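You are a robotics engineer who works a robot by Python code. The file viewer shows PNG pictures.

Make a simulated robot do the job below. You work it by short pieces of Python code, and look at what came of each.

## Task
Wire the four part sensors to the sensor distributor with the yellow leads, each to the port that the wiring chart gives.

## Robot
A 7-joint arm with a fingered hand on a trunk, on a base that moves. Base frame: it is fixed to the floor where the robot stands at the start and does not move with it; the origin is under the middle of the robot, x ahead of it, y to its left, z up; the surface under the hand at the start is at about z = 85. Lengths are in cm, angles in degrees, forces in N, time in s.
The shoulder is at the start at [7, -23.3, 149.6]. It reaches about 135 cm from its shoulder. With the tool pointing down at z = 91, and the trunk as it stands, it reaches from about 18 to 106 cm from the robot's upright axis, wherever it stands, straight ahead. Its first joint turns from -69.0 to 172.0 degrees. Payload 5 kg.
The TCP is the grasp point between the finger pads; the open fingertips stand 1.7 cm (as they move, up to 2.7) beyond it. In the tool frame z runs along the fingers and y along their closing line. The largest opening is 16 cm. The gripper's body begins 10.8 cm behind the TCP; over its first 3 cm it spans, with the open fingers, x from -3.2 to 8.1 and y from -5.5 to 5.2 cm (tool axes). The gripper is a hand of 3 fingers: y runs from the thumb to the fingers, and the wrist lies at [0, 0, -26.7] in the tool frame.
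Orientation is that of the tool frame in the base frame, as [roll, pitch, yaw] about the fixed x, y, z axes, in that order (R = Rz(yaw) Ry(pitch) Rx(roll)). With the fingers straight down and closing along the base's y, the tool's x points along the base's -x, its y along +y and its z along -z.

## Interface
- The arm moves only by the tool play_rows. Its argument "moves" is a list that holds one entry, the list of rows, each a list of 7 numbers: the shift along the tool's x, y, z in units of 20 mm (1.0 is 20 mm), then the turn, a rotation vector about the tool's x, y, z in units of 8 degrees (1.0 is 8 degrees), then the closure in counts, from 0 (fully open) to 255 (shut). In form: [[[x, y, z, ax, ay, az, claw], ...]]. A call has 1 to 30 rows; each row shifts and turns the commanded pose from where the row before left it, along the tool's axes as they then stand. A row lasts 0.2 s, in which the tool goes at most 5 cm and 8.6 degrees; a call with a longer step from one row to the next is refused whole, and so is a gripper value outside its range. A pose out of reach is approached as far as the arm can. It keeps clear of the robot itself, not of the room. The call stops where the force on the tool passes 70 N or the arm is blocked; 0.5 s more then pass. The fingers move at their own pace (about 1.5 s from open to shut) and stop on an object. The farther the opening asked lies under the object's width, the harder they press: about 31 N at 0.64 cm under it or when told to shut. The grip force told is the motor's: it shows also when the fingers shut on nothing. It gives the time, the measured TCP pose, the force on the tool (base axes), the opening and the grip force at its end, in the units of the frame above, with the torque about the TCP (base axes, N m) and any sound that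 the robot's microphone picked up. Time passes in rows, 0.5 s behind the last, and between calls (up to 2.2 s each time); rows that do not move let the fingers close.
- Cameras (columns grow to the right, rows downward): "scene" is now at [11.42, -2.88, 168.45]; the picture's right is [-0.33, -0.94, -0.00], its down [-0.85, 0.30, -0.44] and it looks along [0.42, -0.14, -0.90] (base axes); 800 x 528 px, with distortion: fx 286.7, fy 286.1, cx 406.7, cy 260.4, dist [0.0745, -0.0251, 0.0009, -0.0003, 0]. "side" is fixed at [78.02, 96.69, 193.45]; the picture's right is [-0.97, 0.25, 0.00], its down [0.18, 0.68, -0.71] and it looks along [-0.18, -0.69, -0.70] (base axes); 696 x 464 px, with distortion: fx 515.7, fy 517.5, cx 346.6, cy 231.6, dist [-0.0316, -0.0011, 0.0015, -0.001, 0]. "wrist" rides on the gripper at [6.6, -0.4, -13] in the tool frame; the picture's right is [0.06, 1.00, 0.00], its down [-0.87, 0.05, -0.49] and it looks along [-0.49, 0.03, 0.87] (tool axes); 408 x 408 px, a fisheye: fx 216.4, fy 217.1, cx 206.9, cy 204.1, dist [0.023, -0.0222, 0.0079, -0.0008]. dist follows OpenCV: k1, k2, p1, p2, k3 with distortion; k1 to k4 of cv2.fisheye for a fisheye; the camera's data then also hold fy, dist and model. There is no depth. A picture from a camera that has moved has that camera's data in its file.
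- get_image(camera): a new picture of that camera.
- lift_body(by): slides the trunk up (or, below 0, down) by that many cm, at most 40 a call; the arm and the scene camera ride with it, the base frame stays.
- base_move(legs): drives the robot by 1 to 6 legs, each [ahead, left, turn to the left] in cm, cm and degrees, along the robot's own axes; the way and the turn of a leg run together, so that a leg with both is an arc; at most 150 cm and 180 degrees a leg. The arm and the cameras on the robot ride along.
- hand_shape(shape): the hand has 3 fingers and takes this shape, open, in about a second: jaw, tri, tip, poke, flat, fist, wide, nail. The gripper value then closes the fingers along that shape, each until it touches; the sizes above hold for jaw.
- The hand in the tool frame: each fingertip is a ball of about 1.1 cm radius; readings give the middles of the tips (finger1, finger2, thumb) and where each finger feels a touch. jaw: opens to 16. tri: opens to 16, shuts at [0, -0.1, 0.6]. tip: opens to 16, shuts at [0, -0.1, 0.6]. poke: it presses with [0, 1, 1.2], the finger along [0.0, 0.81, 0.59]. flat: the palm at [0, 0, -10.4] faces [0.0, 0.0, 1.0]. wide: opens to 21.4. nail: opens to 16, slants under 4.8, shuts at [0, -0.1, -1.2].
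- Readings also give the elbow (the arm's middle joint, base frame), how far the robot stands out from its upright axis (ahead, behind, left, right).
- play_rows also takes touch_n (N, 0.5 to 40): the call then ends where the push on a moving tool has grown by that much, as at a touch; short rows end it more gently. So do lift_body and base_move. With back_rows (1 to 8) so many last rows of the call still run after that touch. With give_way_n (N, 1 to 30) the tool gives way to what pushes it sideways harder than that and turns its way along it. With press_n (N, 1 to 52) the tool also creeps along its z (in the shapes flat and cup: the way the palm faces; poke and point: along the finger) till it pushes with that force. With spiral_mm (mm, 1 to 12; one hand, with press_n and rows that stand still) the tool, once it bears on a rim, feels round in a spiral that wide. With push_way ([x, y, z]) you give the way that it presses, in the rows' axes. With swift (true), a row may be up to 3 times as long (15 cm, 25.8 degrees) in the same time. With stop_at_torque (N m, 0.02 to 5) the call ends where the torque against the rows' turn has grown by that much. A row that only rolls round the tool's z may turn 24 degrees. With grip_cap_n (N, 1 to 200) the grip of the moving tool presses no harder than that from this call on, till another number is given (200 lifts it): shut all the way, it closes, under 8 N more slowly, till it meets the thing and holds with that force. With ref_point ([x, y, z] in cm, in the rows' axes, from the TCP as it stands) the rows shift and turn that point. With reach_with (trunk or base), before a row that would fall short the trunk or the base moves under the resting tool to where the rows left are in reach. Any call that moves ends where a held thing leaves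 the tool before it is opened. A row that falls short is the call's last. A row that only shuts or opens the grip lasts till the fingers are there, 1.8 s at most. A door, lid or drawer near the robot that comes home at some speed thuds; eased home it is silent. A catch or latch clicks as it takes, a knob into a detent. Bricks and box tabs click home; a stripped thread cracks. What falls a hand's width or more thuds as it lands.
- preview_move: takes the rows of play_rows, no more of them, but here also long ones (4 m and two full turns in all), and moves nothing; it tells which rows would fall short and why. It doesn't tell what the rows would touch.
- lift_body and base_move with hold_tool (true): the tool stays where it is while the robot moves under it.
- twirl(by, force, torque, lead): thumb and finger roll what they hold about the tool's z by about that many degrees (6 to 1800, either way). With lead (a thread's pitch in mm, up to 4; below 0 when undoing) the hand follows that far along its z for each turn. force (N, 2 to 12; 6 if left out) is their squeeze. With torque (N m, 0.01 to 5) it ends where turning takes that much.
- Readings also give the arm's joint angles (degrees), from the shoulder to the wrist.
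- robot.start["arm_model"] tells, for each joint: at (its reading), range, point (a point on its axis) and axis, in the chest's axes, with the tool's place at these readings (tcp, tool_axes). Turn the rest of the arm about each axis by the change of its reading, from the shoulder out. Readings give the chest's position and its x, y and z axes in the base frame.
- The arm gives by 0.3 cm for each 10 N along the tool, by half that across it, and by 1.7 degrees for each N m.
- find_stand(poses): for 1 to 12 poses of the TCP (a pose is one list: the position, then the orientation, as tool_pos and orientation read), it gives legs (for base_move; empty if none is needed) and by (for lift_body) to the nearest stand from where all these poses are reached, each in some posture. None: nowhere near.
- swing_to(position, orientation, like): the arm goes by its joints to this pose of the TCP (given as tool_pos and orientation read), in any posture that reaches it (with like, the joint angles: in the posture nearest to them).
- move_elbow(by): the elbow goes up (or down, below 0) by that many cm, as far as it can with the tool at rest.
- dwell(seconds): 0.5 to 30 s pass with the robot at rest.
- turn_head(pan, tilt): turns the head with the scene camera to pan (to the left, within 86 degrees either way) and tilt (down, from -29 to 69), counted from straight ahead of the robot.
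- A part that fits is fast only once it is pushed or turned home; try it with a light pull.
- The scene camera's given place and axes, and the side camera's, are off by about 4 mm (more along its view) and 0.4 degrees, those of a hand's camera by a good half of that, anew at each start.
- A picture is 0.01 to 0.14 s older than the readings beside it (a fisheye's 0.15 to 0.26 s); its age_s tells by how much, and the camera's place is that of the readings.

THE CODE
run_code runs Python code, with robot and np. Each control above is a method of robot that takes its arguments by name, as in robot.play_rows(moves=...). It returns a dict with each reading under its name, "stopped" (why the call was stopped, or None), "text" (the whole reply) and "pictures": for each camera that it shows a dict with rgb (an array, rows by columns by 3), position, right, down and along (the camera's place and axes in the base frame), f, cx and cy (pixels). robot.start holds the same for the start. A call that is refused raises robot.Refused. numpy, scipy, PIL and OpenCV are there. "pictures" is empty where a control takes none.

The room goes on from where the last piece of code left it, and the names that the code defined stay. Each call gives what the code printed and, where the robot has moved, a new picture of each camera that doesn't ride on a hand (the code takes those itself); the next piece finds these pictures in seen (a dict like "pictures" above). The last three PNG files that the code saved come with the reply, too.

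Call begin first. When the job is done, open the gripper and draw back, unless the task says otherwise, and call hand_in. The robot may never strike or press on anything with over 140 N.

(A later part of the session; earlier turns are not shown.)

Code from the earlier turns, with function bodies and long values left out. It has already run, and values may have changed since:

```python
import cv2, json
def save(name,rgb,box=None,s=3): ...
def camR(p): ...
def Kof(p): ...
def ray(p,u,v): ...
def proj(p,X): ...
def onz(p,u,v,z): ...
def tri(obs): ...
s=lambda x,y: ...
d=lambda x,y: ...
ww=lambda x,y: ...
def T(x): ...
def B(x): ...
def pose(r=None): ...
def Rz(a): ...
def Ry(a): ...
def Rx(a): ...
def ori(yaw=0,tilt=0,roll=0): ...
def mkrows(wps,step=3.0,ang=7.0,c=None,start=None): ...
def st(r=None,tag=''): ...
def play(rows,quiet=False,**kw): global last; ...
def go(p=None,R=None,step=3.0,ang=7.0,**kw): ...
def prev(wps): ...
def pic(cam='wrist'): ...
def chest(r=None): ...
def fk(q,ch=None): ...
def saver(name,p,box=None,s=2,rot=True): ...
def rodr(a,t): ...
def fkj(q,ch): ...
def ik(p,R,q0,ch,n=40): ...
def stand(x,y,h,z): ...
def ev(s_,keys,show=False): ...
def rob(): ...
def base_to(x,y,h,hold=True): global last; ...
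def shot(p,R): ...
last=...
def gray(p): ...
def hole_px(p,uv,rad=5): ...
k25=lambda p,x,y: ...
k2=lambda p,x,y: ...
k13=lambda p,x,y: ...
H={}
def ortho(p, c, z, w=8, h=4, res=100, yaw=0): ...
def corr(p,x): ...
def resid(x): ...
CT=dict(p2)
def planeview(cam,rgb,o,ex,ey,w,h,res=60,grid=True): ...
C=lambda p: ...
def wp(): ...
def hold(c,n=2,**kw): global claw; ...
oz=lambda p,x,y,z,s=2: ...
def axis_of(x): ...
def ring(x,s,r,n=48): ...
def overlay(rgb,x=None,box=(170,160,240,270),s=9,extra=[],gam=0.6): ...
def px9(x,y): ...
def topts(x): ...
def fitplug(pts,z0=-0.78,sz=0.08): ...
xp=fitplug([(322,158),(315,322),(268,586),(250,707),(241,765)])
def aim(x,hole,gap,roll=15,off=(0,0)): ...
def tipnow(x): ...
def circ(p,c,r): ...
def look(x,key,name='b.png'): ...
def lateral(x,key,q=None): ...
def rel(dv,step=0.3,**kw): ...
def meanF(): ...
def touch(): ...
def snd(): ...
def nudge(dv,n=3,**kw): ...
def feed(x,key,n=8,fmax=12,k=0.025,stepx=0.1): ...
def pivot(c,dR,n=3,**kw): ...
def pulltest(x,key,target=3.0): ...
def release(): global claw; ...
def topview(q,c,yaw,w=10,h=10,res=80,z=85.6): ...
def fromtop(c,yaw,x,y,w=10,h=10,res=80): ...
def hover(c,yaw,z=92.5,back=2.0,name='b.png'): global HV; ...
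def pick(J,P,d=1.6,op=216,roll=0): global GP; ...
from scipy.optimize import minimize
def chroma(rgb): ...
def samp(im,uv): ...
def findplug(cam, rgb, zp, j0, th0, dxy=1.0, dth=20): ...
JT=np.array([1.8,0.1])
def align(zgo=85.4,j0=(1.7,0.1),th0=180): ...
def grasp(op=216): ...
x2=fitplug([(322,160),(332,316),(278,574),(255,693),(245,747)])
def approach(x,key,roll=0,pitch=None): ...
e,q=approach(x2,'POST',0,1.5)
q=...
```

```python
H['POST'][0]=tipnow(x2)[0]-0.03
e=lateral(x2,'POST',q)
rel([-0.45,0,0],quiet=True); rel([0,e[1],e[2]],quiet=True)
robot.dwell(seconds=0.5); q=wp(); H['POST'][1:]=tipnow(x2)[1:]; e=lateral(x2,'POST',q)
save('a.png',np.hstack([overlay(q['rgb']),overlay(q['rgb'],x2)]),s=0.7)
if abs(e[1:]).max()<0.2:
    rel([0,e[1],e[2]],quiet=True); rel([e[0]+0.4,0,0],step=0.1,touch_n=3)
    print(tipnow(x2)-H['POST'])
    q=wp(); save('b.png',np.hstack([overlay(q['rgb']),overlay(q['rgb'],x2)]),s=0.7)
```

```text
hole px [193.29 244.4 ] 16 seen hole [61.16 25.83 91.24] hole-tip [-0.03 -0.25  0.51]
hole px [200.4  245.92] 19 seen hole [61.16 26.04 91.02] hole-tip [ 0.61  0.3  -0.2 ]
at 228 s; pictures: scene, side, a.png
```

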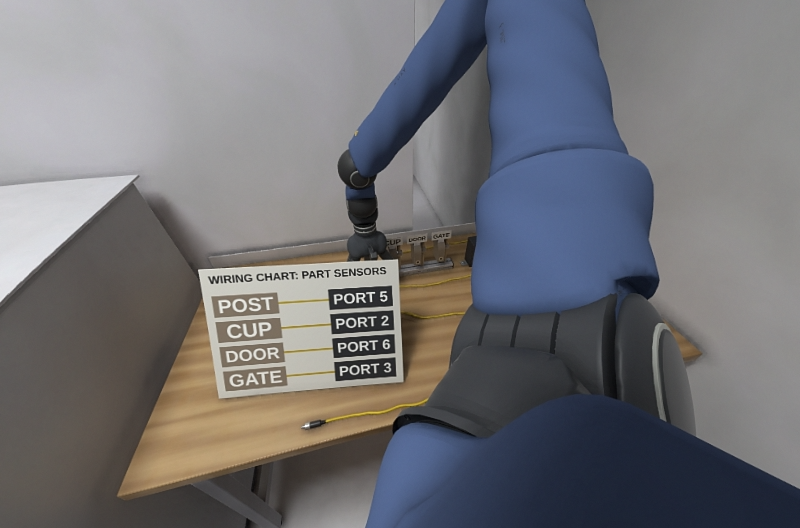

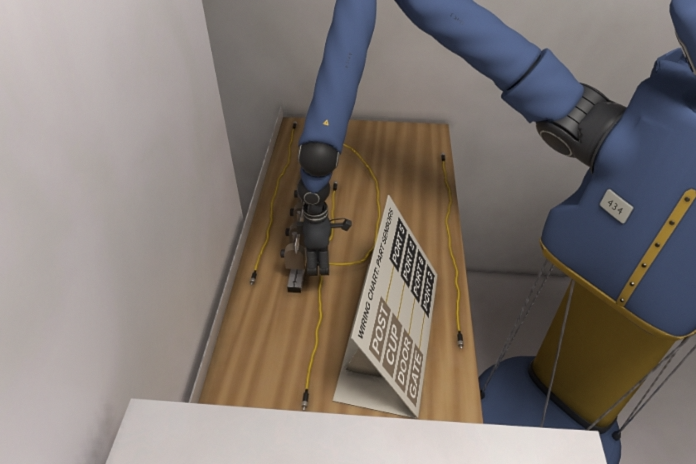

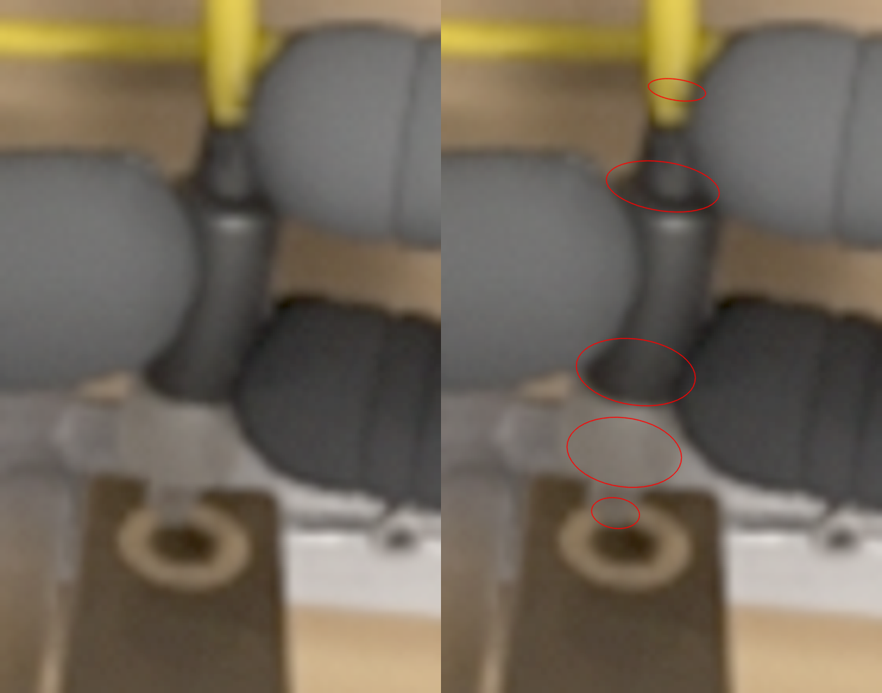

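```python
def ringfit(rgb,key,c0):
    p,R=pose(); g=cv2.GaussianBlur(rgb.astype(np.float32).mean(2),(0,0),0.5); r=0.72 if key[0].isalpha() else 0.9
    t=np.radians(np.linspace(-15,195,43)); U=np.stack([0*t,np.cos(t),np.sin(t)],1)
    def sc(v):
        c=np.array([c0[0],v[0],v[1]])
        f=lambda rr:samp(g,proj(CT,(c+rr*U-p)@R))
        return -np.mean(np.clip(f(r-0.11)-f(r+0.11),-10,40))
    G=[(c0[1]+a,c0[2]+b) for a in np.arange(-.5,.51,.1) for b in np.arange(-.6,.61,.1)]
    v=np.array(min(G,key=sc)); o=minimize(sc,v,method='Nelder-Mead',options=dict(initial_simplex=v+np.array([[0,0],[.05,0],[0,.05]]),xatol=.005))
    return np.array([c0[0],*o.x]),-o.fun
def creep(x,key,nmax=10):
    global q
    for i in range(nmax):
        robot.dwell(seconds=0.5); q=wp(); X,s_=ringfit(q['rgb'],key,H[key]); e=X-tipnow(x); F=meanF()
        print(i,'ring',X,round(s_),'e',e,'F',F)
        if F[0]<-1.8 or e[0]<-0.25: break
        lat=np.linalg.norm(e[1:])
        dx=0.2 if e[0]>0.55 else (0.12 if lat<0.12 else 0.05)
        nudge([dx,*np.clip(0.6*e[1:],-.2,.2)],n=2)
    return e
H['POST']=np.array([61.2,25.95,91.05])
creep(x2,'POST')
save('a.png',np.hstack([overlay(q['rgb']),overlay(q['rgb'],x2)]),s=0.7)
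```

```text
0 ring [61.2  25.93 90.95] 31 e [ 0.64  0.18 -0.27] F [ 0.85 -0.35  0.1 ]
1 ring [61.2  25.88 91.25] 32 e [0.23 0.07 0.19] F [-0.12 -0.16 -0.27]
2 ring [61.2  25.9  91.05] 33 e [ 0.33  0.03 -0.03] F [ 0.37 -0.37 -0.12]
3 ring [61.2  25.89 91.07] 31 e [0.2  0.04 0.01] F [-0.44 -0.52 -0.45]
4 ring [61.2  25.68 91.06] 29 e [ 0.07 -0.04 -0.  ] F [-1.   -0.66 -0.59]
5 ring [61.2  25.69 91.05] 31 e [ 0.04 -0.04 -0.01] F [-1.66 -1.05 -0.96]
6 ring [61.2  25.95 91.2 ] 31 e [-0.13 -0.03  0.06] F [-2.41 -0.2  -1.16]
at 236 s; pictures: scene, side, a.png
```

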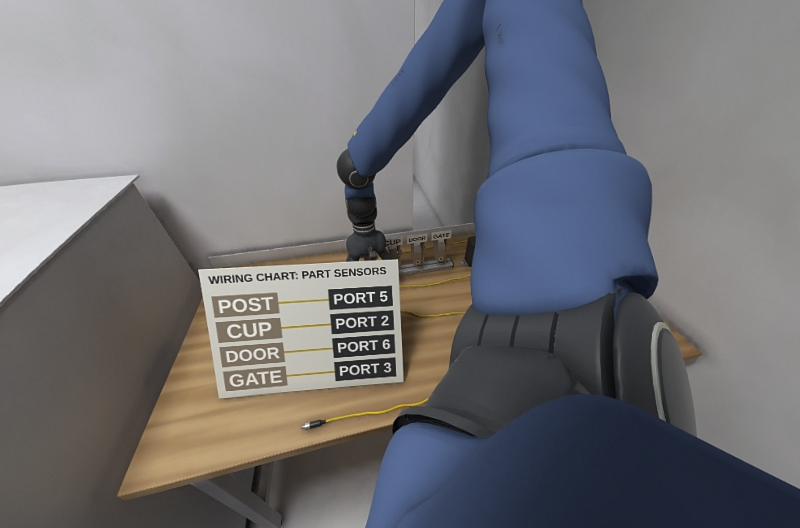

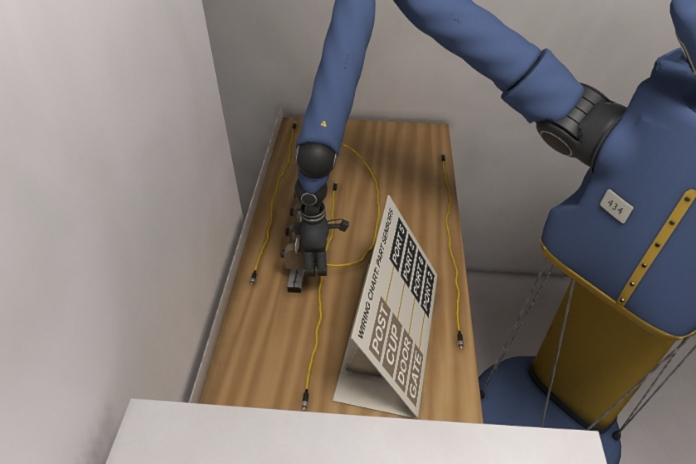

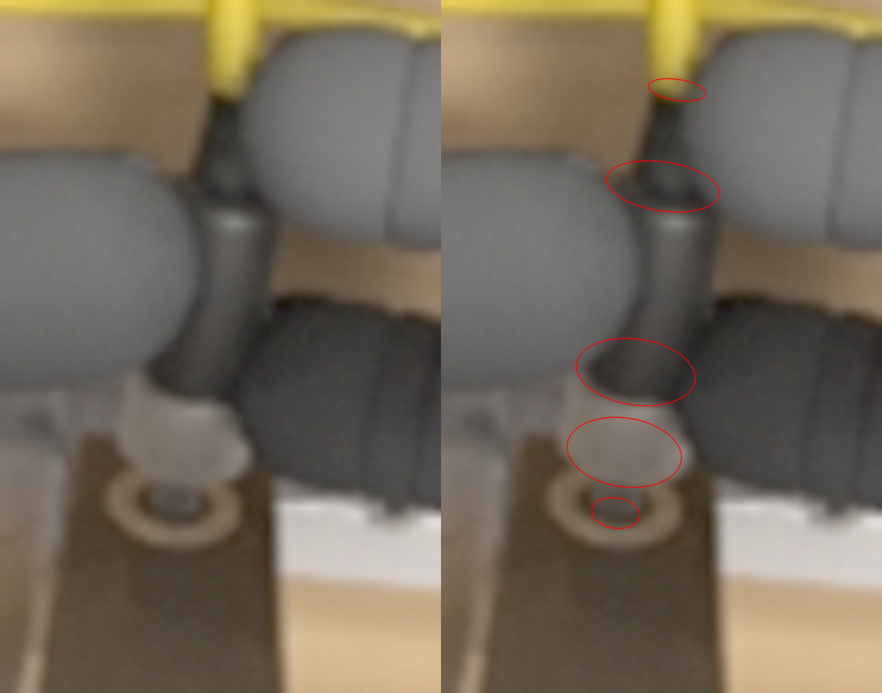

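```python
def feed(x,key,n=16,fmax=15,k=0.02,stepx=0.12):
    F=meanF(); snapped=False
    for i in range(n):
        dx=float(np.clip((fmax+1+F[0])*0.03,-0.1,stepx))
        F=nudge([dx,np.clip(k*F[1],-.1,.1),np.clip(k*F[2],-.1,.1)])
        s_=snd(); snapped|=any('snap' in l or 'click' in l for l in s_)
        print(i,'F',F.round(1),'d',tipnow(x)-H[key],'My',T(last['moment'])[1].round(2),'op',last['opening'],'tz',[t[2] if t else None for t in (touch() or [])],s_)
        if last['stopped'] or (snapped and F[0]<-11): break
    return snapped
ok=feed(x2,'POST'); print(ok)
q=wp(); save('a.png',np.hstack([overlay(q['rgb']),overlay(q['rgb'],x2)]),s=0.7)
```

```text
0 F [-3.7  0.1 -1.3] d [0.19 0.02 0.09] My -0.02 op 0.42 tz [-0.87, -1.06, -0.85] []
1 F [-4.7 -0.5 -0.9] d [ 0.23  0.05 -0.01] My -0.02 op 0.42 tz [-0.75, -0.94, -0.96] []
2 F [-6.9  0.6 -0.5] d [ 0.37 -0.07 -0.02] My -0.04 op 0.42 tz [-0.83, -1.03, -0.97] []
3 F [-8.6 -0.2 -0.5] d [ 0.42 -0.06 -0.03] My -0.06 op 0.42 tz [-0.9, -0.98, -0.95] []
4 F [-10.9   0.1  -0.1] d [0.5  0.06 0.02] My -0.1 op 0.41 tz [-0.7, -0.98, -0.89] []
5 F [-12.    0.2   0.3] d [0.54 0.05 0.01] My -0.12 op 0.41 tz [-0.75, -0.96, -0.88] []
6 F [-9.8 -0.2  0.5] d [ 0.8  -0.06 -0.02] My -0.09 op 0.41 tz [-0.71, -0.96, -0.95] []
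7 F [-9.3  0.6  0.9] d [ 0.83 -0.08  0.  ] My -0.07 op 0.41 tz [-0.74, -0.88, -0.89] ['heard: snap']
8 F [-10.9   0.7   0.8] d [ 0.91 -0.04 -0.02] My -0.07 op 0.41 tz [-0.69, -0.99, -0.93] []
9 F [-14.    0.1   1.1] d [ 0.94 -0.03  0.  ] My -0.09 op 0.41 tz [-0.72, -0.99, -0.84] []
True
at 245 s; pictures: scene, side, a.png
```

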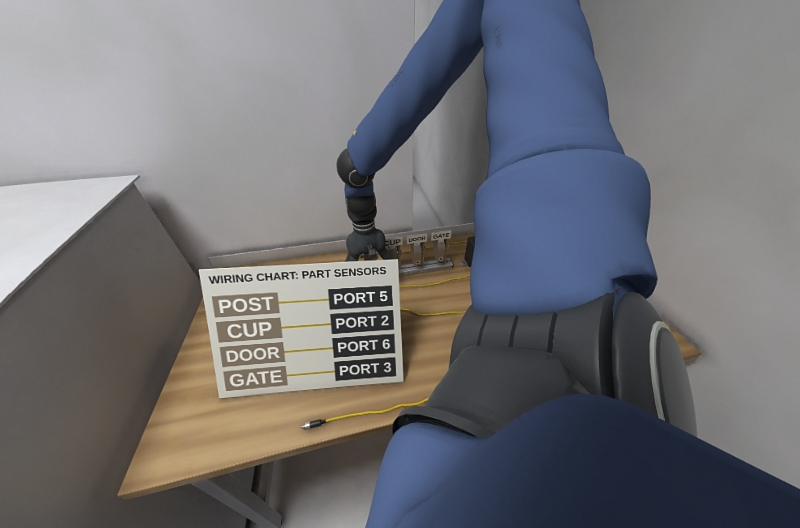

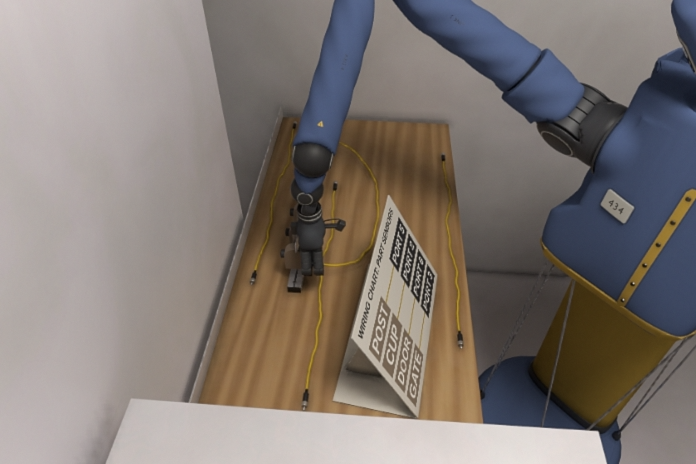

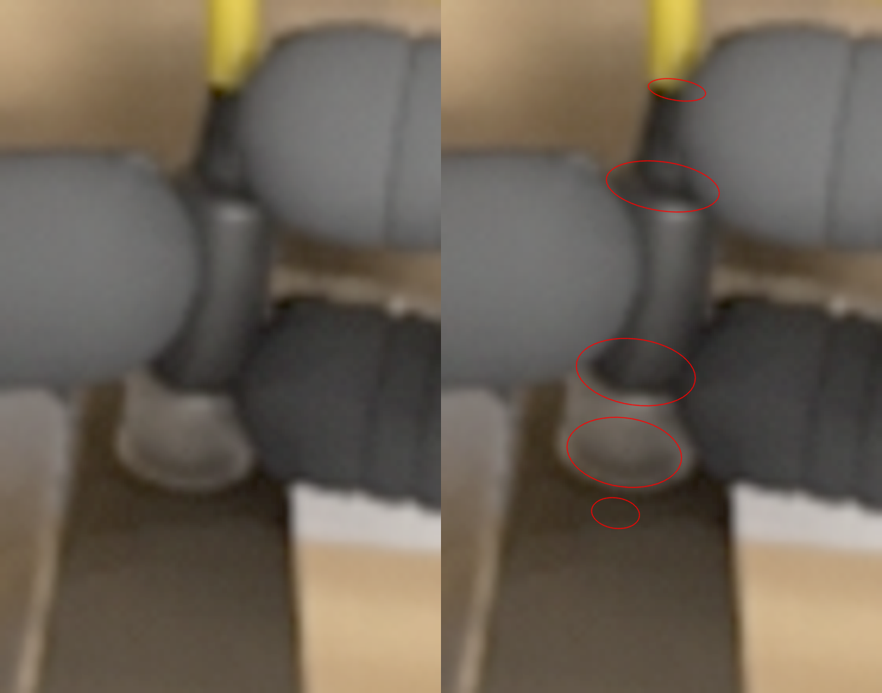

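```python
pulltest(x2,'POST'); release()
go([55,22,100],ori(0,0),quiet=True)
robot.dwell(seconds=0.5); q=wp(); saver('a.png',q,s=1.5)
go([51,0,100],ori(0,0),quiet=True)
go([51,-6,97],ori(90,0))
go([56.6,-6,93],ori(90,0))
robot.dwell(seconds=0.5); q=wp(); saver('b.png',q,s=1.5)
```

```text
0 F [-11.94  -0.36   0.47] tip-hole [ 0.93 -0.04  0.  ] []
1 F [-6.3  -1.39  0.67] tip-hole [ 0.91 -0.01  0.02] []
2 F [-2.63 -0.83 -0.1 ] tip-hole [ 0.9  -0.01  0.03] []
3 F [ 0.41  1.18 -0.59] tip-hole [ 1.02 -0.16  0.05] []
4 F [ 2.45  0.65 -0.73] tip-hole [ 1.02 -0.14  0.06] []
5 F [ 2.37 -0.24  1.17] tip-hole [ 1.01 -0.12  0.01] []
6 F [ 2.49 -1.08  1.02] tip-hole [ 1.01 -0.12  0.01] []
7 F [ 3.44  0.58 -0.48] tip-hole [ 1.   -0.13  0.03] []
relax [ 3.46  1.11 -0.58]
 p [58.73 25.76 90.42] ytr [ 4.2 -1.4 -0.1] F [ 0.1  0.6 -1. ] M [ 0.   -0.01 -0.01] op 2.4 g 0.0 elb [ 47.   1. 159.] J [-36, 131, 0, 118, -38, 12, 85] 
     mean force: [0.69, -0.16, -0.05] | joints allow a turn about the tool's z of: [90.0, -260.0]
 p [57.76 25.81 94.55] ytr [ 4.2 -1.3 -0. ] F [-0.4 -0.7  1.1] M [ 0.    0.   -0.02] op 2.4 g 0.0 elb [ 45.  -1. 162.] J [-31, 132, -1, 120, -40, 14, 86] 
     joints allow a turn about the tool's z of: [90.0, -260.0]
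 p [51.09 -5.92 96.82] ytr [89.9 -0.3 -0. ] F [ 0.2 -0.3 -0.4] M [-0.02  0.02  0.02] op 2.4 g 0.1 elb [ 29. -15. 169.] J [2, 135, -54, 127, -27, 13, -28] 
     joints allow a turn about the tool's z of: [200.0, -150.0]
 p [56.53 -6.19 93.23] ytr [89.5 -0.4  0.1] F [ 0.6  0.5 -0.1] M [-0.01  0.02  0.02] op 2.4 g 0.1 elb [ 33. -16. 165.] J [-3, 130, -50, 119, -28, 14, -28] 
     joints allow a turn about the tool's z of: [210.0, -150.0]
at 264 s; pictures: scene, side, a.png, b.png
```

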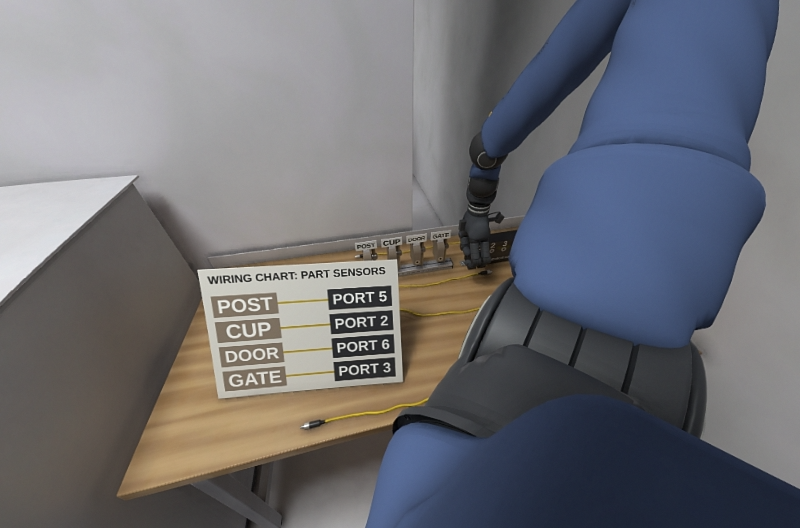

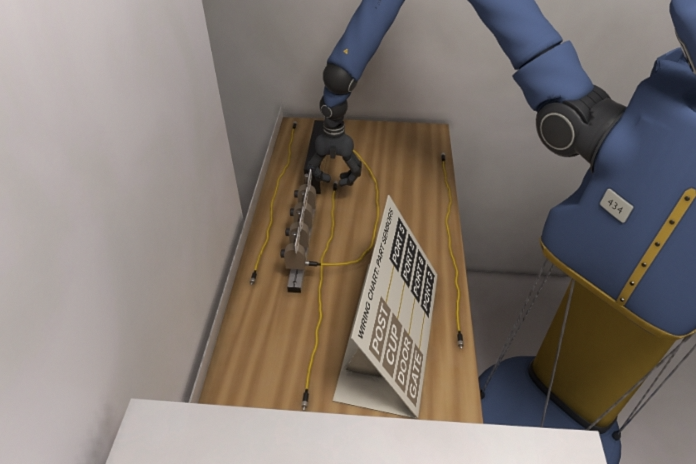

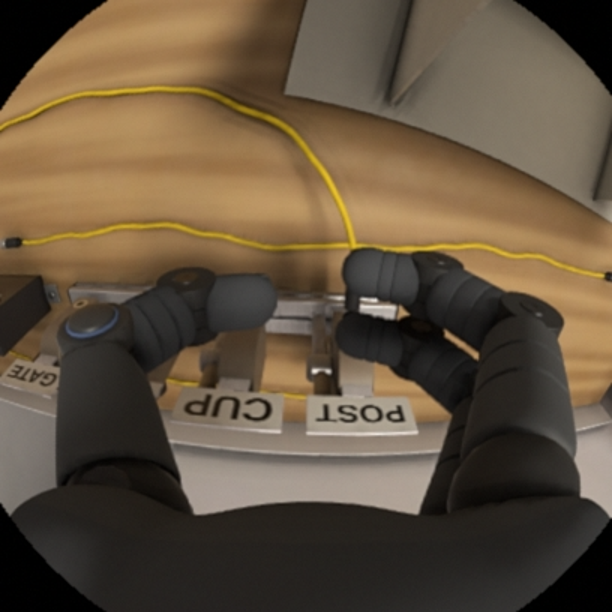

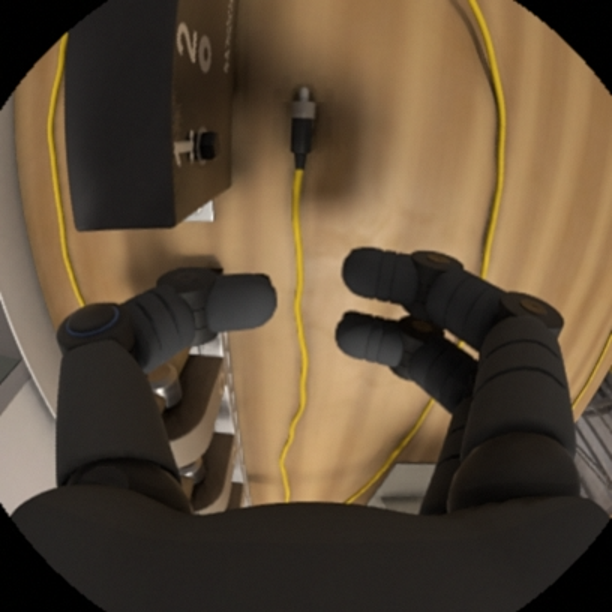

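```python
go([56.7,-6,85.0],ori(90,0),step=0.6,touch_n=3)
if pose()[0][2]<85.3:
    hold(216,8,press_n=1.5,quiet=True)
    rel([-7,0,0.03],step=0.5,touch_n=8)
    rel([0.9,0,0],quiet=True)
    robot.dwell(seconds=0.5); q=wp(); saver('a.png',q,s=1.5)
```

```text
p [56.63 -5.79 84.83] ytr [90.2  0.2  0. ] F [-1.3  0.7  3.9] M [-0.01  0.05 -0.04] op 2.45 g 0.1 elb [ 37. -17. 158.] J [-8, 122, -49, 117, -27, 8, -30] STOP:stopped in row 14: the force on the tool changed by as much as was asked; the commanded pose now lies on the row's line, as far along as the tool got
     touch: [[1.74, 1.75, -0.19], [-1.26, 1.83, -0.05], [0.01, -2.45, -0.09]] | joints allow a turn about the tool's z of: [210.0, -150.0] | stopped in row 14: the force on the tool changed by as much as was asked; the commanded pose now lies on the row's line, as far along as the tool got
 p [49.7  -6.02 84.92] ytr [90.7  0.1 -0.2] F [ 0.8 -0.1  3.2] M [-0.01  0.05  0.  ] op 2.44 g 0.1 elb [ 36. -18. 160.] J [-5, 124, -55, 125, -24, 2, -30] 
     touch: [[1.6, 1.92, -0.19], [-1.41, 1.95, -0.08], [0.04, -2.45, -0.09]] | joints allow a turn about the tool's z of: [200.0, -150.0]
at 275 s; pictures: scene, side, a.png
```

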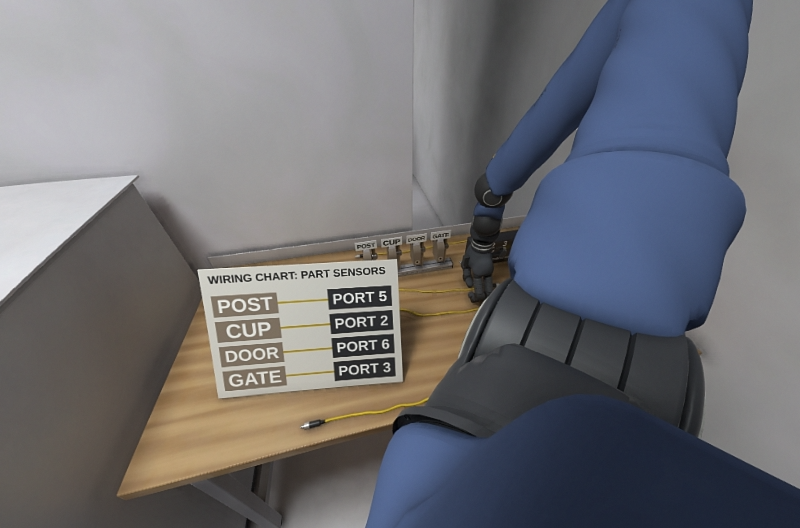

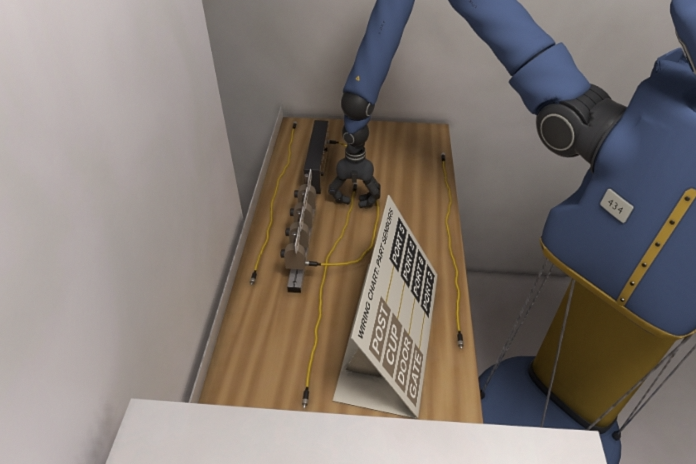

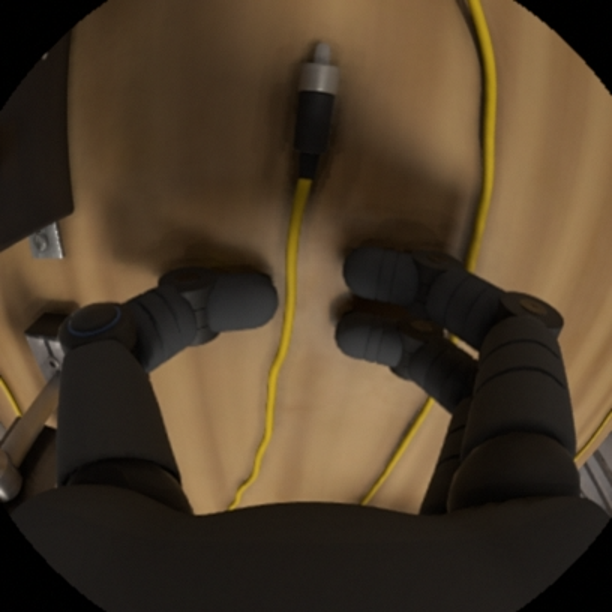

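```python
j=onz(q,305/1.5-.5,178/1.5-.5,85.6); t=onz(q,322/1.5-.5,42/1.5-.5,85.6); y=np.degrees(np.arctan2(*(t-j)[1::-1])); print(j,y)
def autopick(j,y,op=216,zh=92.5,dxy=1.0,dth=15):
    f=Rz(y)@[1,0,0]
    go([j[0],j[1],zh],ori(y,0),step=2.5,ang=6,quiet=True)
    if last['stopped'] or np.linalg.norm(pose()[0]-[j[0],j[1],zh])>0.7: st(tag='NOT THERE'); return False
    robot.dwell(seconds=0.5); q=wp()
    v,sc,s0=findplug(q,q['rgb'],85.6,j,y,dxy,dth); print('hover',v,round(sc,2),round(s0,2))
    if sc>-0.22: save('a.png',topview(q,j,y),s=1); print('UNSURE'); return False
    g=np.r_[v[:2],0]+1.7*(Rz(v[2])@[1,0,0])
    go([g[0],g[1],88],ori(v[2],0),step=1.5,quiet=True,touch_n=4)
    go([g[0],g[1],85.9],ori(v[2],0),step=0.6,touch_n=3,quiet=True)
    if last['stopped']: st(tag='EARLY TOUCH'); return False
    align(85.5)
    for i in range(3):
        v,sc=align(85.4)
        if abs(v[:2]-JT).max()<0.13: break
    ok=grasp(op)
    tz=[t[2] if t else 9 for t in (touch() or [None]*3)]
    return ok and max(tz[1:])<-0.7
rel([0,0,10],step=1.2,quiet=True)
go([49,-9,96],ori(0,0),quiet=True)
hold(216,2,quiet=True)
ok=autopick(j,y); print(ok)
q=wp(); save('b.png',np.hstack([overlay(q['rgb']),overlay(q['rgb'],x2)]),s=0.7)
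```

```text
[ 50.54 -10.95  85.6 ] -92.46848261903999
hover [ 51.02 -10.67 -94.14] -0.38 -0.1
  seen [  1.92   0.2  179.63] -0.44 -0.04
  seen [  1.78   0.16 180.9 ] -0.45 -0.02
 p [ 51.03 -12.34  84.83] ytr [-92.7  -0.1   0.1] F [-0.5  0.3  4.4] M [-0.02  0.03  0.03] op 2.44 g 0.0 elb [ 29. -26. 156.] J [18, 120, -69, 119, -36, 4, 144] 
     mean force: [0.0, -0.33, 4.26] | touch: [[1.39, 1.64, -0.14], [-1.5, 1.72, -0.06], [-0.02, -2.4, -0.12]] | joints allow a turn about the tool's z of: [30.0, -330.0]
 p [ 51.05 -12.34  84.77] ytr [-92.7  -0.1   0.1] F [ 0.7 -0.1  3. ] M [-0.02 -0.01  0.01] op 0.66 g 5.9 elb [ 29. -26. 156.] J [18, 120, -69, 119, -36, 4, 144] 
     mean force: [0.32, 0.17, 3.6] | touch: [[1.49, 0.73, -0.62], [-1.66, 0.6, -0.82], [-0.09, -0.82, -0.95]] | joints allow a turn about the tool's z of: [30.0, -330.0]
 p [ 51.08 -12.36  87.76] ytr [-92.7  -0.1   0.2] F [ 0.3 -0.6  0.4] M [0.02 0.02 0.01] op 0.64 g 4.7 elb [ 27. -26. 158.] J [18, 122, -68, 120, -37, 6, 144] 
     touch: [[1.53, 0.31, -0.93], [-1.56, 0.34, -1.01], [-0.12, -0.73, -1.05]] | joints allow a turn about the tool's z of: [30.0, -330.0]
 p [ 51.07 -12.36  87.71] ytr [-92.7  -0.1   0.1] F [-0.2  0.3 -0.1] M [-0.03 -0.01  0.03] op 0.35 g 18.3 elb [ 27. -26. 158.] J [18, 122, -68, 120, -37, 6, 144] 
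     mean force: [-0.12, 0.27, -0.29] | touch: [[1.48, 0.26, -0.78], [-1.59, 0.38, -1.09], [-0.11, -0.76, -1.07]] | joints allow a turn about the tool's z of: [30.0, -330.0]
True
at 300 s; pictures: scene, side, b.png
```

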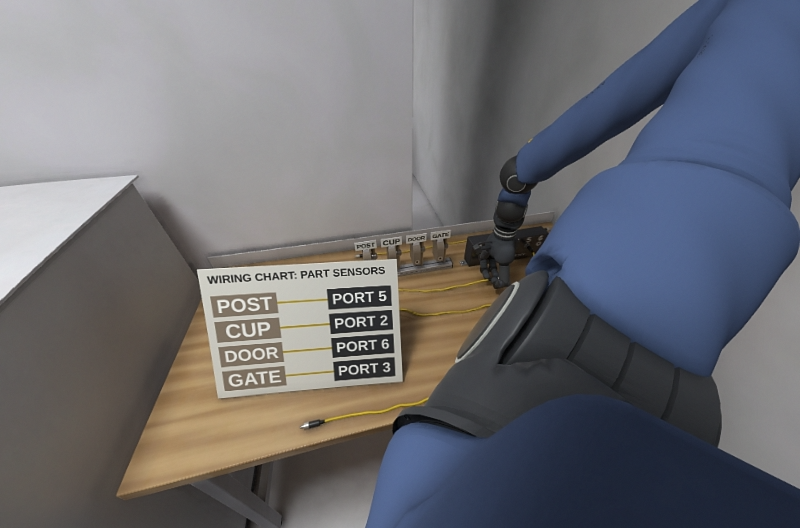

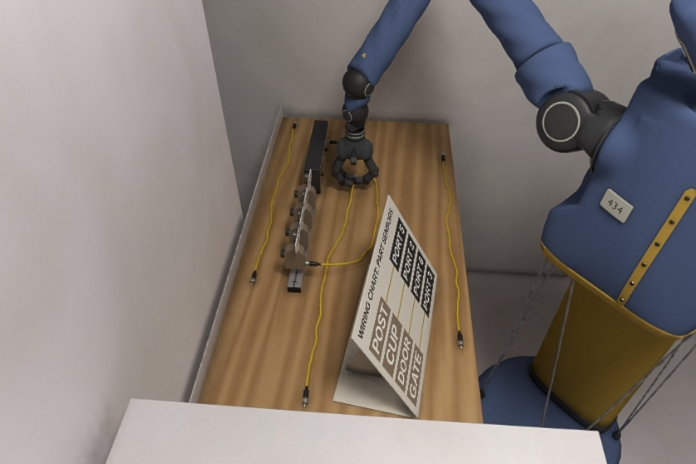

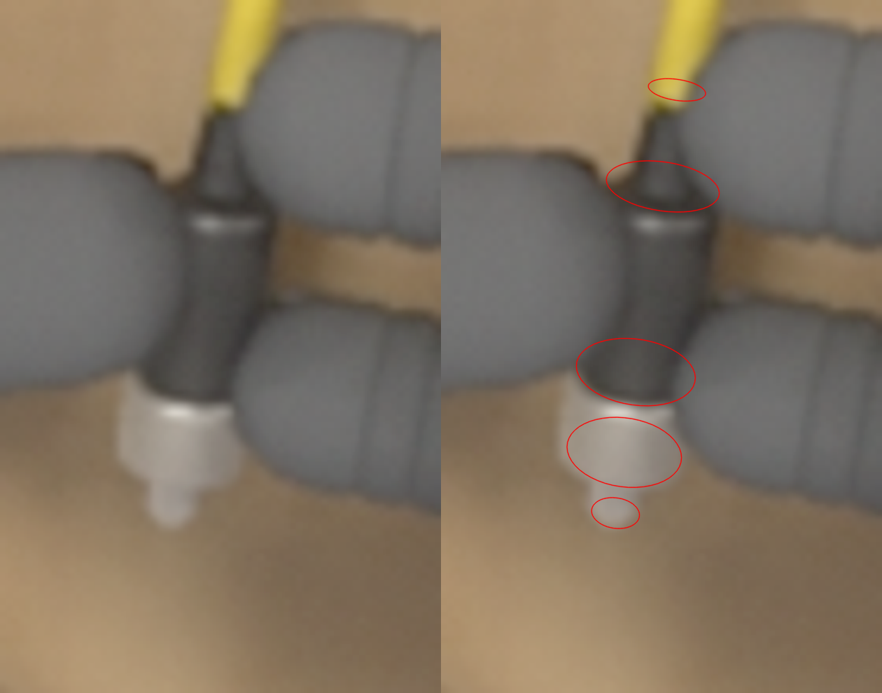

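```python
go([48,-18,99],ori(-93,0),step=1.5,touch_n=4,quiet=True)
go([44,-44,104],ori(-95,0),step=1.5,touch_n=4)
s1=pic('side')
if not last['stopped']: go([43,-44,124],ori(-95,0),step=1.5,touch_n=4)
robot.dwell(seconds=0.5); s2=pic('side')
save('a.png',np.hstack([s1['rgb'][100:420,230:470],s2['rgb'][100:420,230:470]]),s=2.2)
```

```text
p [ 44.24 -44.07 104.1 ] ytr [-95.1   0.3  -0.4] F [ 0.   0.  -0.1] M [-0.01 -0.    0.04] op 0.16 g 12.3 elb [ 13. -26. 168.] J [25, 140, -91, 102, -30, 33, 119] 
     touch: [[1.38, 0.26, -0.42], [-1.63, 0.41, -0.88], [-0.23, -0.76, -0.92]] | joints allow a turn about the tool's z of: [60.0, -330.0]
 p [ 42.91 -44.06 123.83] ytr [-95.2  -0.1  -0.2] F [ 0.1 -0.9  0.3] M [-0.    0.04  0.03] op 0.16 g 12.4 elb [  1. -28. 167.] J [39, 147, -72, 95, -70, 39, 99] 
     touch: [[1.34, 0.31, -0.3], [-1.65, 0.31, -0.92], [-0.17, -0.55, -0.79]] | joints allow a turn about the tool's z of: [70.0, -270.0]
at 329 s; pictures: scene, side, a.png
```

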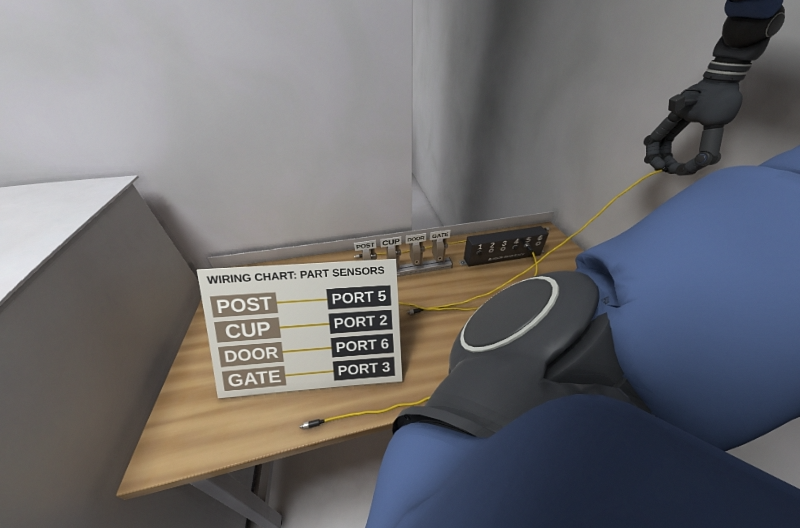

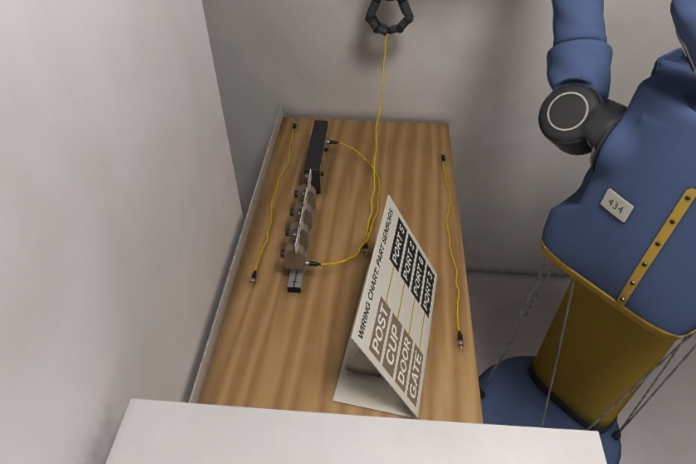

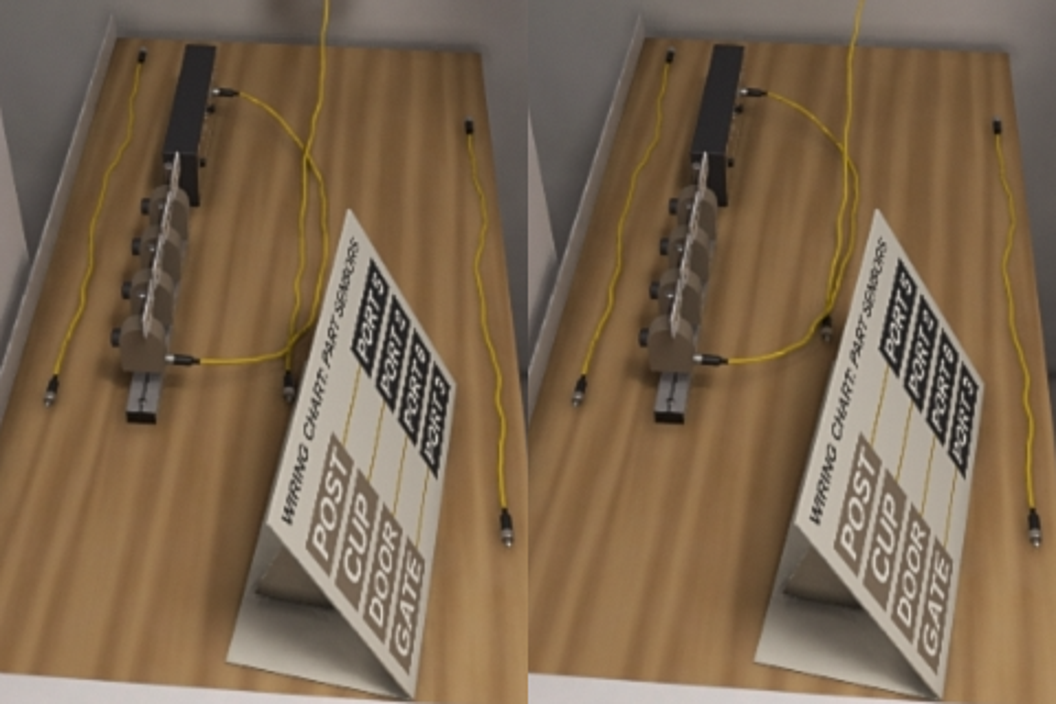

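```python
q=wp(); save('b.png',np.hstack([overlay(q['rgb']),overlay(q['rgb'],x2)]),s=0.7)
hd=pic('scene')
save('a.png',np.hstack([cv2.resize(hd['rgb'][280:340,385:475],None,fx=7,fy=7,interpolation=cv2.INTER_CUBIC),cv2.resize(s2['rgb'][215:275,325:395],None,fx=7,fy=7,interpolation=cv2.INTER_CUBIC)]),s=1)
print(onz(s2,366,247,85.6),onz(hd,414,311,85.6))
```

```text
[45.03 13.8  85.6 ] [46.41 13.76 85.6 ]
at 329 s; pictures: b.png, a.png
```

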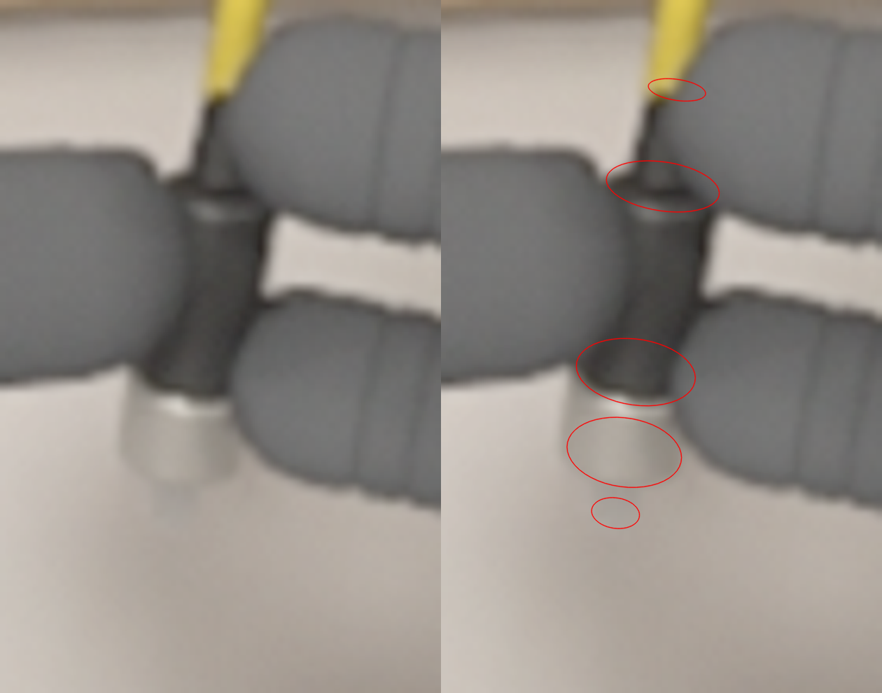

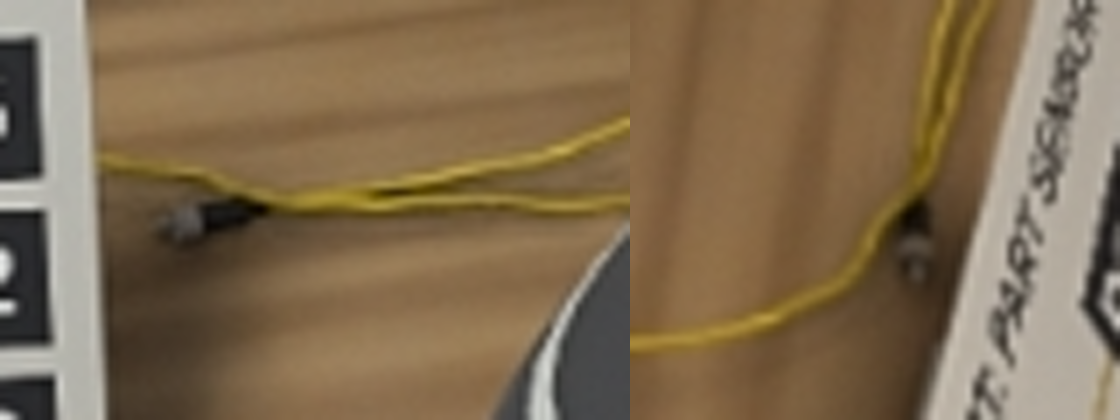

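```python
go([57,-44,124],ori(-90,0),step=1.2,touch_n=3)
last=robot.lift_body(by=9,touch_n=3); st()
robot.dwell(seconds=0.5); s2=pic('side'); hd=pic('scene')
save('a.png',np.hstack([cv2.resize(hd['rgb'][265:345,385:505],None,fx=5.25,fy=5.25,interpolation=cv2.INTER_CUBIC),cv2.resize(s2['rgb'][195:279,315:395],None,fx=5,fy=5,interpolation=cv2.INTER_CUBIC)]),s=1)
```

```text
p [ 57.11 -43.82 124.01] ytr [-90.3   0.    0.2] F [-0.5  0.7 -0.7] M [-0.   -0.02  0.  ] op 0.16 g 12.3 elb [ 15. -27. 166.] J [28, 136, -65, 80, -70, 43, 94] 
     touch: [[1.35, 0.33, -0.29], [-1.6, 0.39, -0.84], [-0.23, -0.66, -0.8]] | joints allow a turn about the tool's z of: [80.0, -350.0]
 p [ 56.89 -43.89 133.12] ytr [-90.3  -0.    0.3] F [-0.4  0.5  0. ] M [0.   0.   0.02] op 0.16 g 12.7 elb [ 15. -27. 175.] J [28, 136, -65, 80, -70, 43, 94] 
     touch: [[1.45, 0.29, -0.39], [-1.58, 0.45, -0.87], [-0.22, -0.71, -0.81]]
at 342 s; pictures: scene, side, a.png
```

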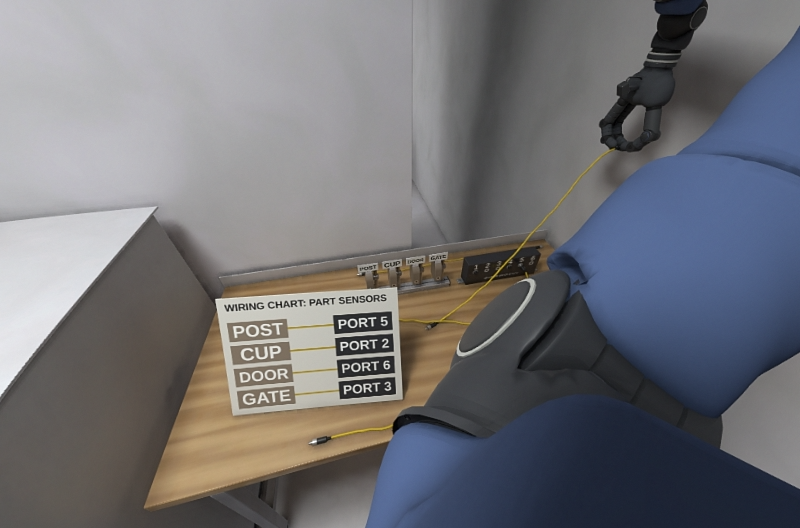

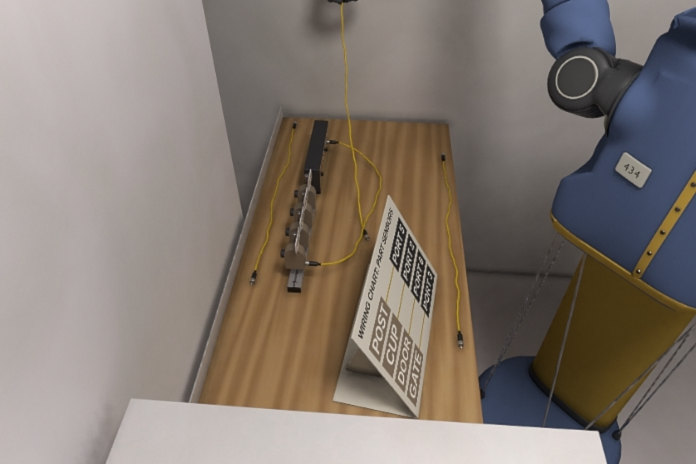

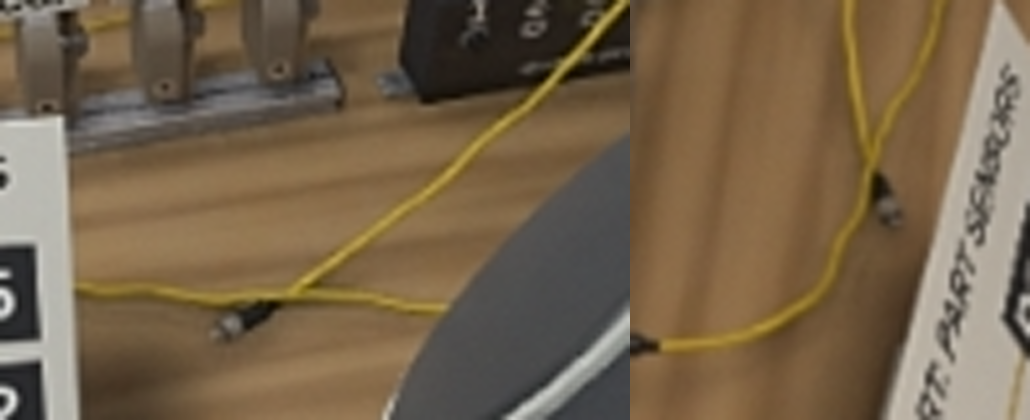

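```python
last=robot.lift_body(by=10,touch_n=2.5); st()
robot.dwell(seconds=0.5); s2=pic('side'); hd=pic('scene')
u,v=proj(hd,[48,0,86]).astype(int)
save('a.png',np.hstack([cv2.resize(hd['rgb'][v-40:v+40,u-60:u+60],None,fx=5.25,fy=5.25,interpolation=cv2.INTER_CUBIC),cv2.resize(s2['rgb'][185:269,315:395],None,fx=5,fy=5,interpolation=cv2.INTER_CUBIC)]),s=1)
```

```text
p [ 57.03 -43.94 143.08] ytr [-90.3  -0.    0.3] F [ 0.6 -0.1 -0.4] M [ 0.02  0.03 -0.02] op 0.18 g 12.6 elb [ 15. -26. 185.] J [28, 136, -65, 80, -70, 44, 94] 
     touch: [[1.34, 0.34, -0.26], [-1.68, 0.37, -0.91], [-0.18, -0.73, -0.88]]
at 350 s; pictures: scene, side, a.png
```

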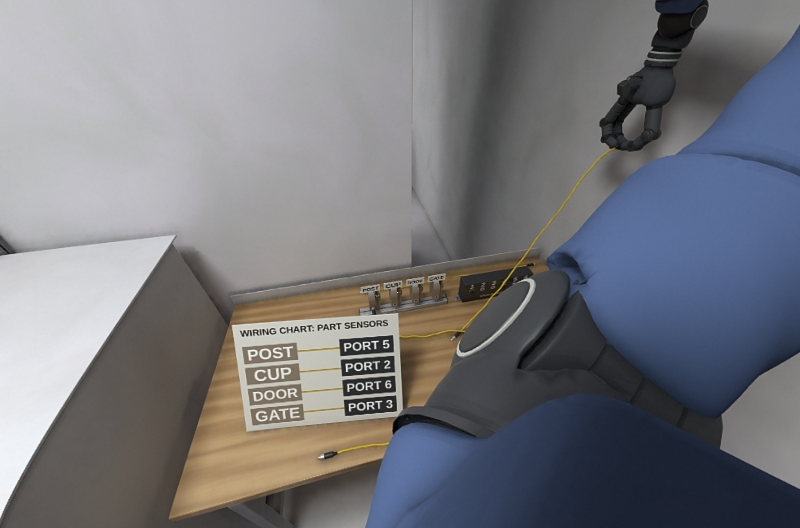

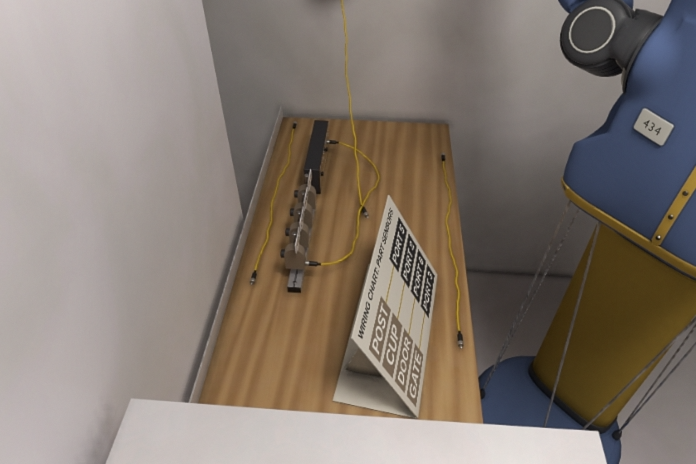

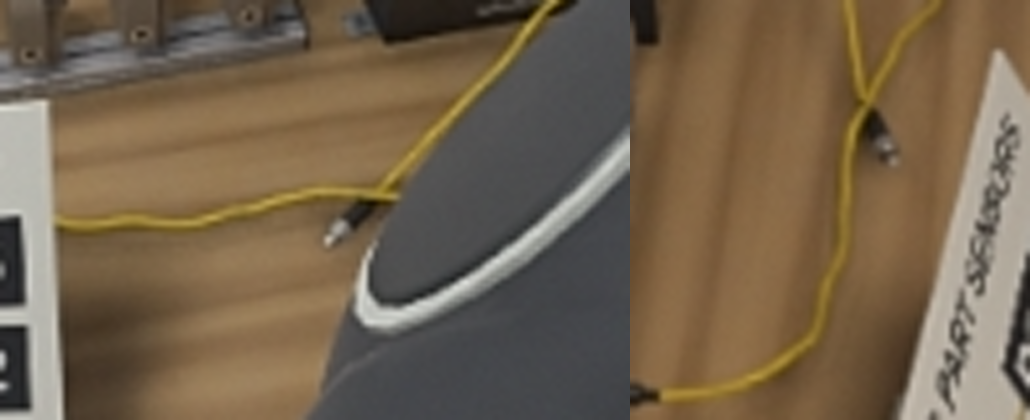

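```python
def snap2(c=(48,-8,88),name='a.png'):
    robot.dwell(seconds=0.5); s2=pic('side'); hd=pic('scene')
    u,v=proj(hd,c).astype(int); a=cv2.resize(hd['rgb'][max(0,v-40):v+40,u-60:u+60],(630,420),interpolation=cv2.INTER_CUBIC)
    u,v=proj(s2,c).astype(int); b=cv2.resize(s2['rgb'][max(0,v-70):v+70,u-70:u+70],(420,420),interpolation=cv2.INTER_CUBIC)
    save(name,np.hstack([a,b]),s=1.1); return s2,hd
prev([([60,-24,152],ori(-90,0))])
go([60,-24,152],ori(-90,0),step=1.0,touch_n=2.5)
last=robot.lift_body(by=3.5,touch_n=2.5); st()
s2,hd=snap2()
```

```text
every row is in reach
fingertips at the last pose, as now bent (base frame): [[50.6, -40.5, 153.1], [49.8, -43.4, 153.1], [47.7, -41.2, 153.3]]
 p [ 59.96 -23.79 151.94] ytr [-89.7   0.2   0.2] F [-0.9  0.9 -1.1] M [-0.03 -0.03  0.04] op 0.18 g 12.2 elb [ 14. -22. 190.] J [23, 141, -45, 93, -76, 45, 110] 
     touch: [[1.39, 0.32, -0.27], [-1.6, 0.38, -0.87], [-0.2, -0.63, -0.81]] | joints allow a turn about the tool's z of: [60.0, -280.0]
 p [ 59.8  -24.03 155.38] ytr [-89.7   0.1   0.2] F [ 0.6  0.3 -0.2] M [-0.04 -0.01  0.  ] op 0.18 g 12.9 elb [ 15. -22. 194.] J [23, 141, -45, 93, -76, 45, 110] 
     touch: [[1.42, 0.29, -0.25], [-1.58, 0.4, -0.88], [-0.22, -0.74, -0.81]]
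at 365 s; pictures: scene, side, a.png
```

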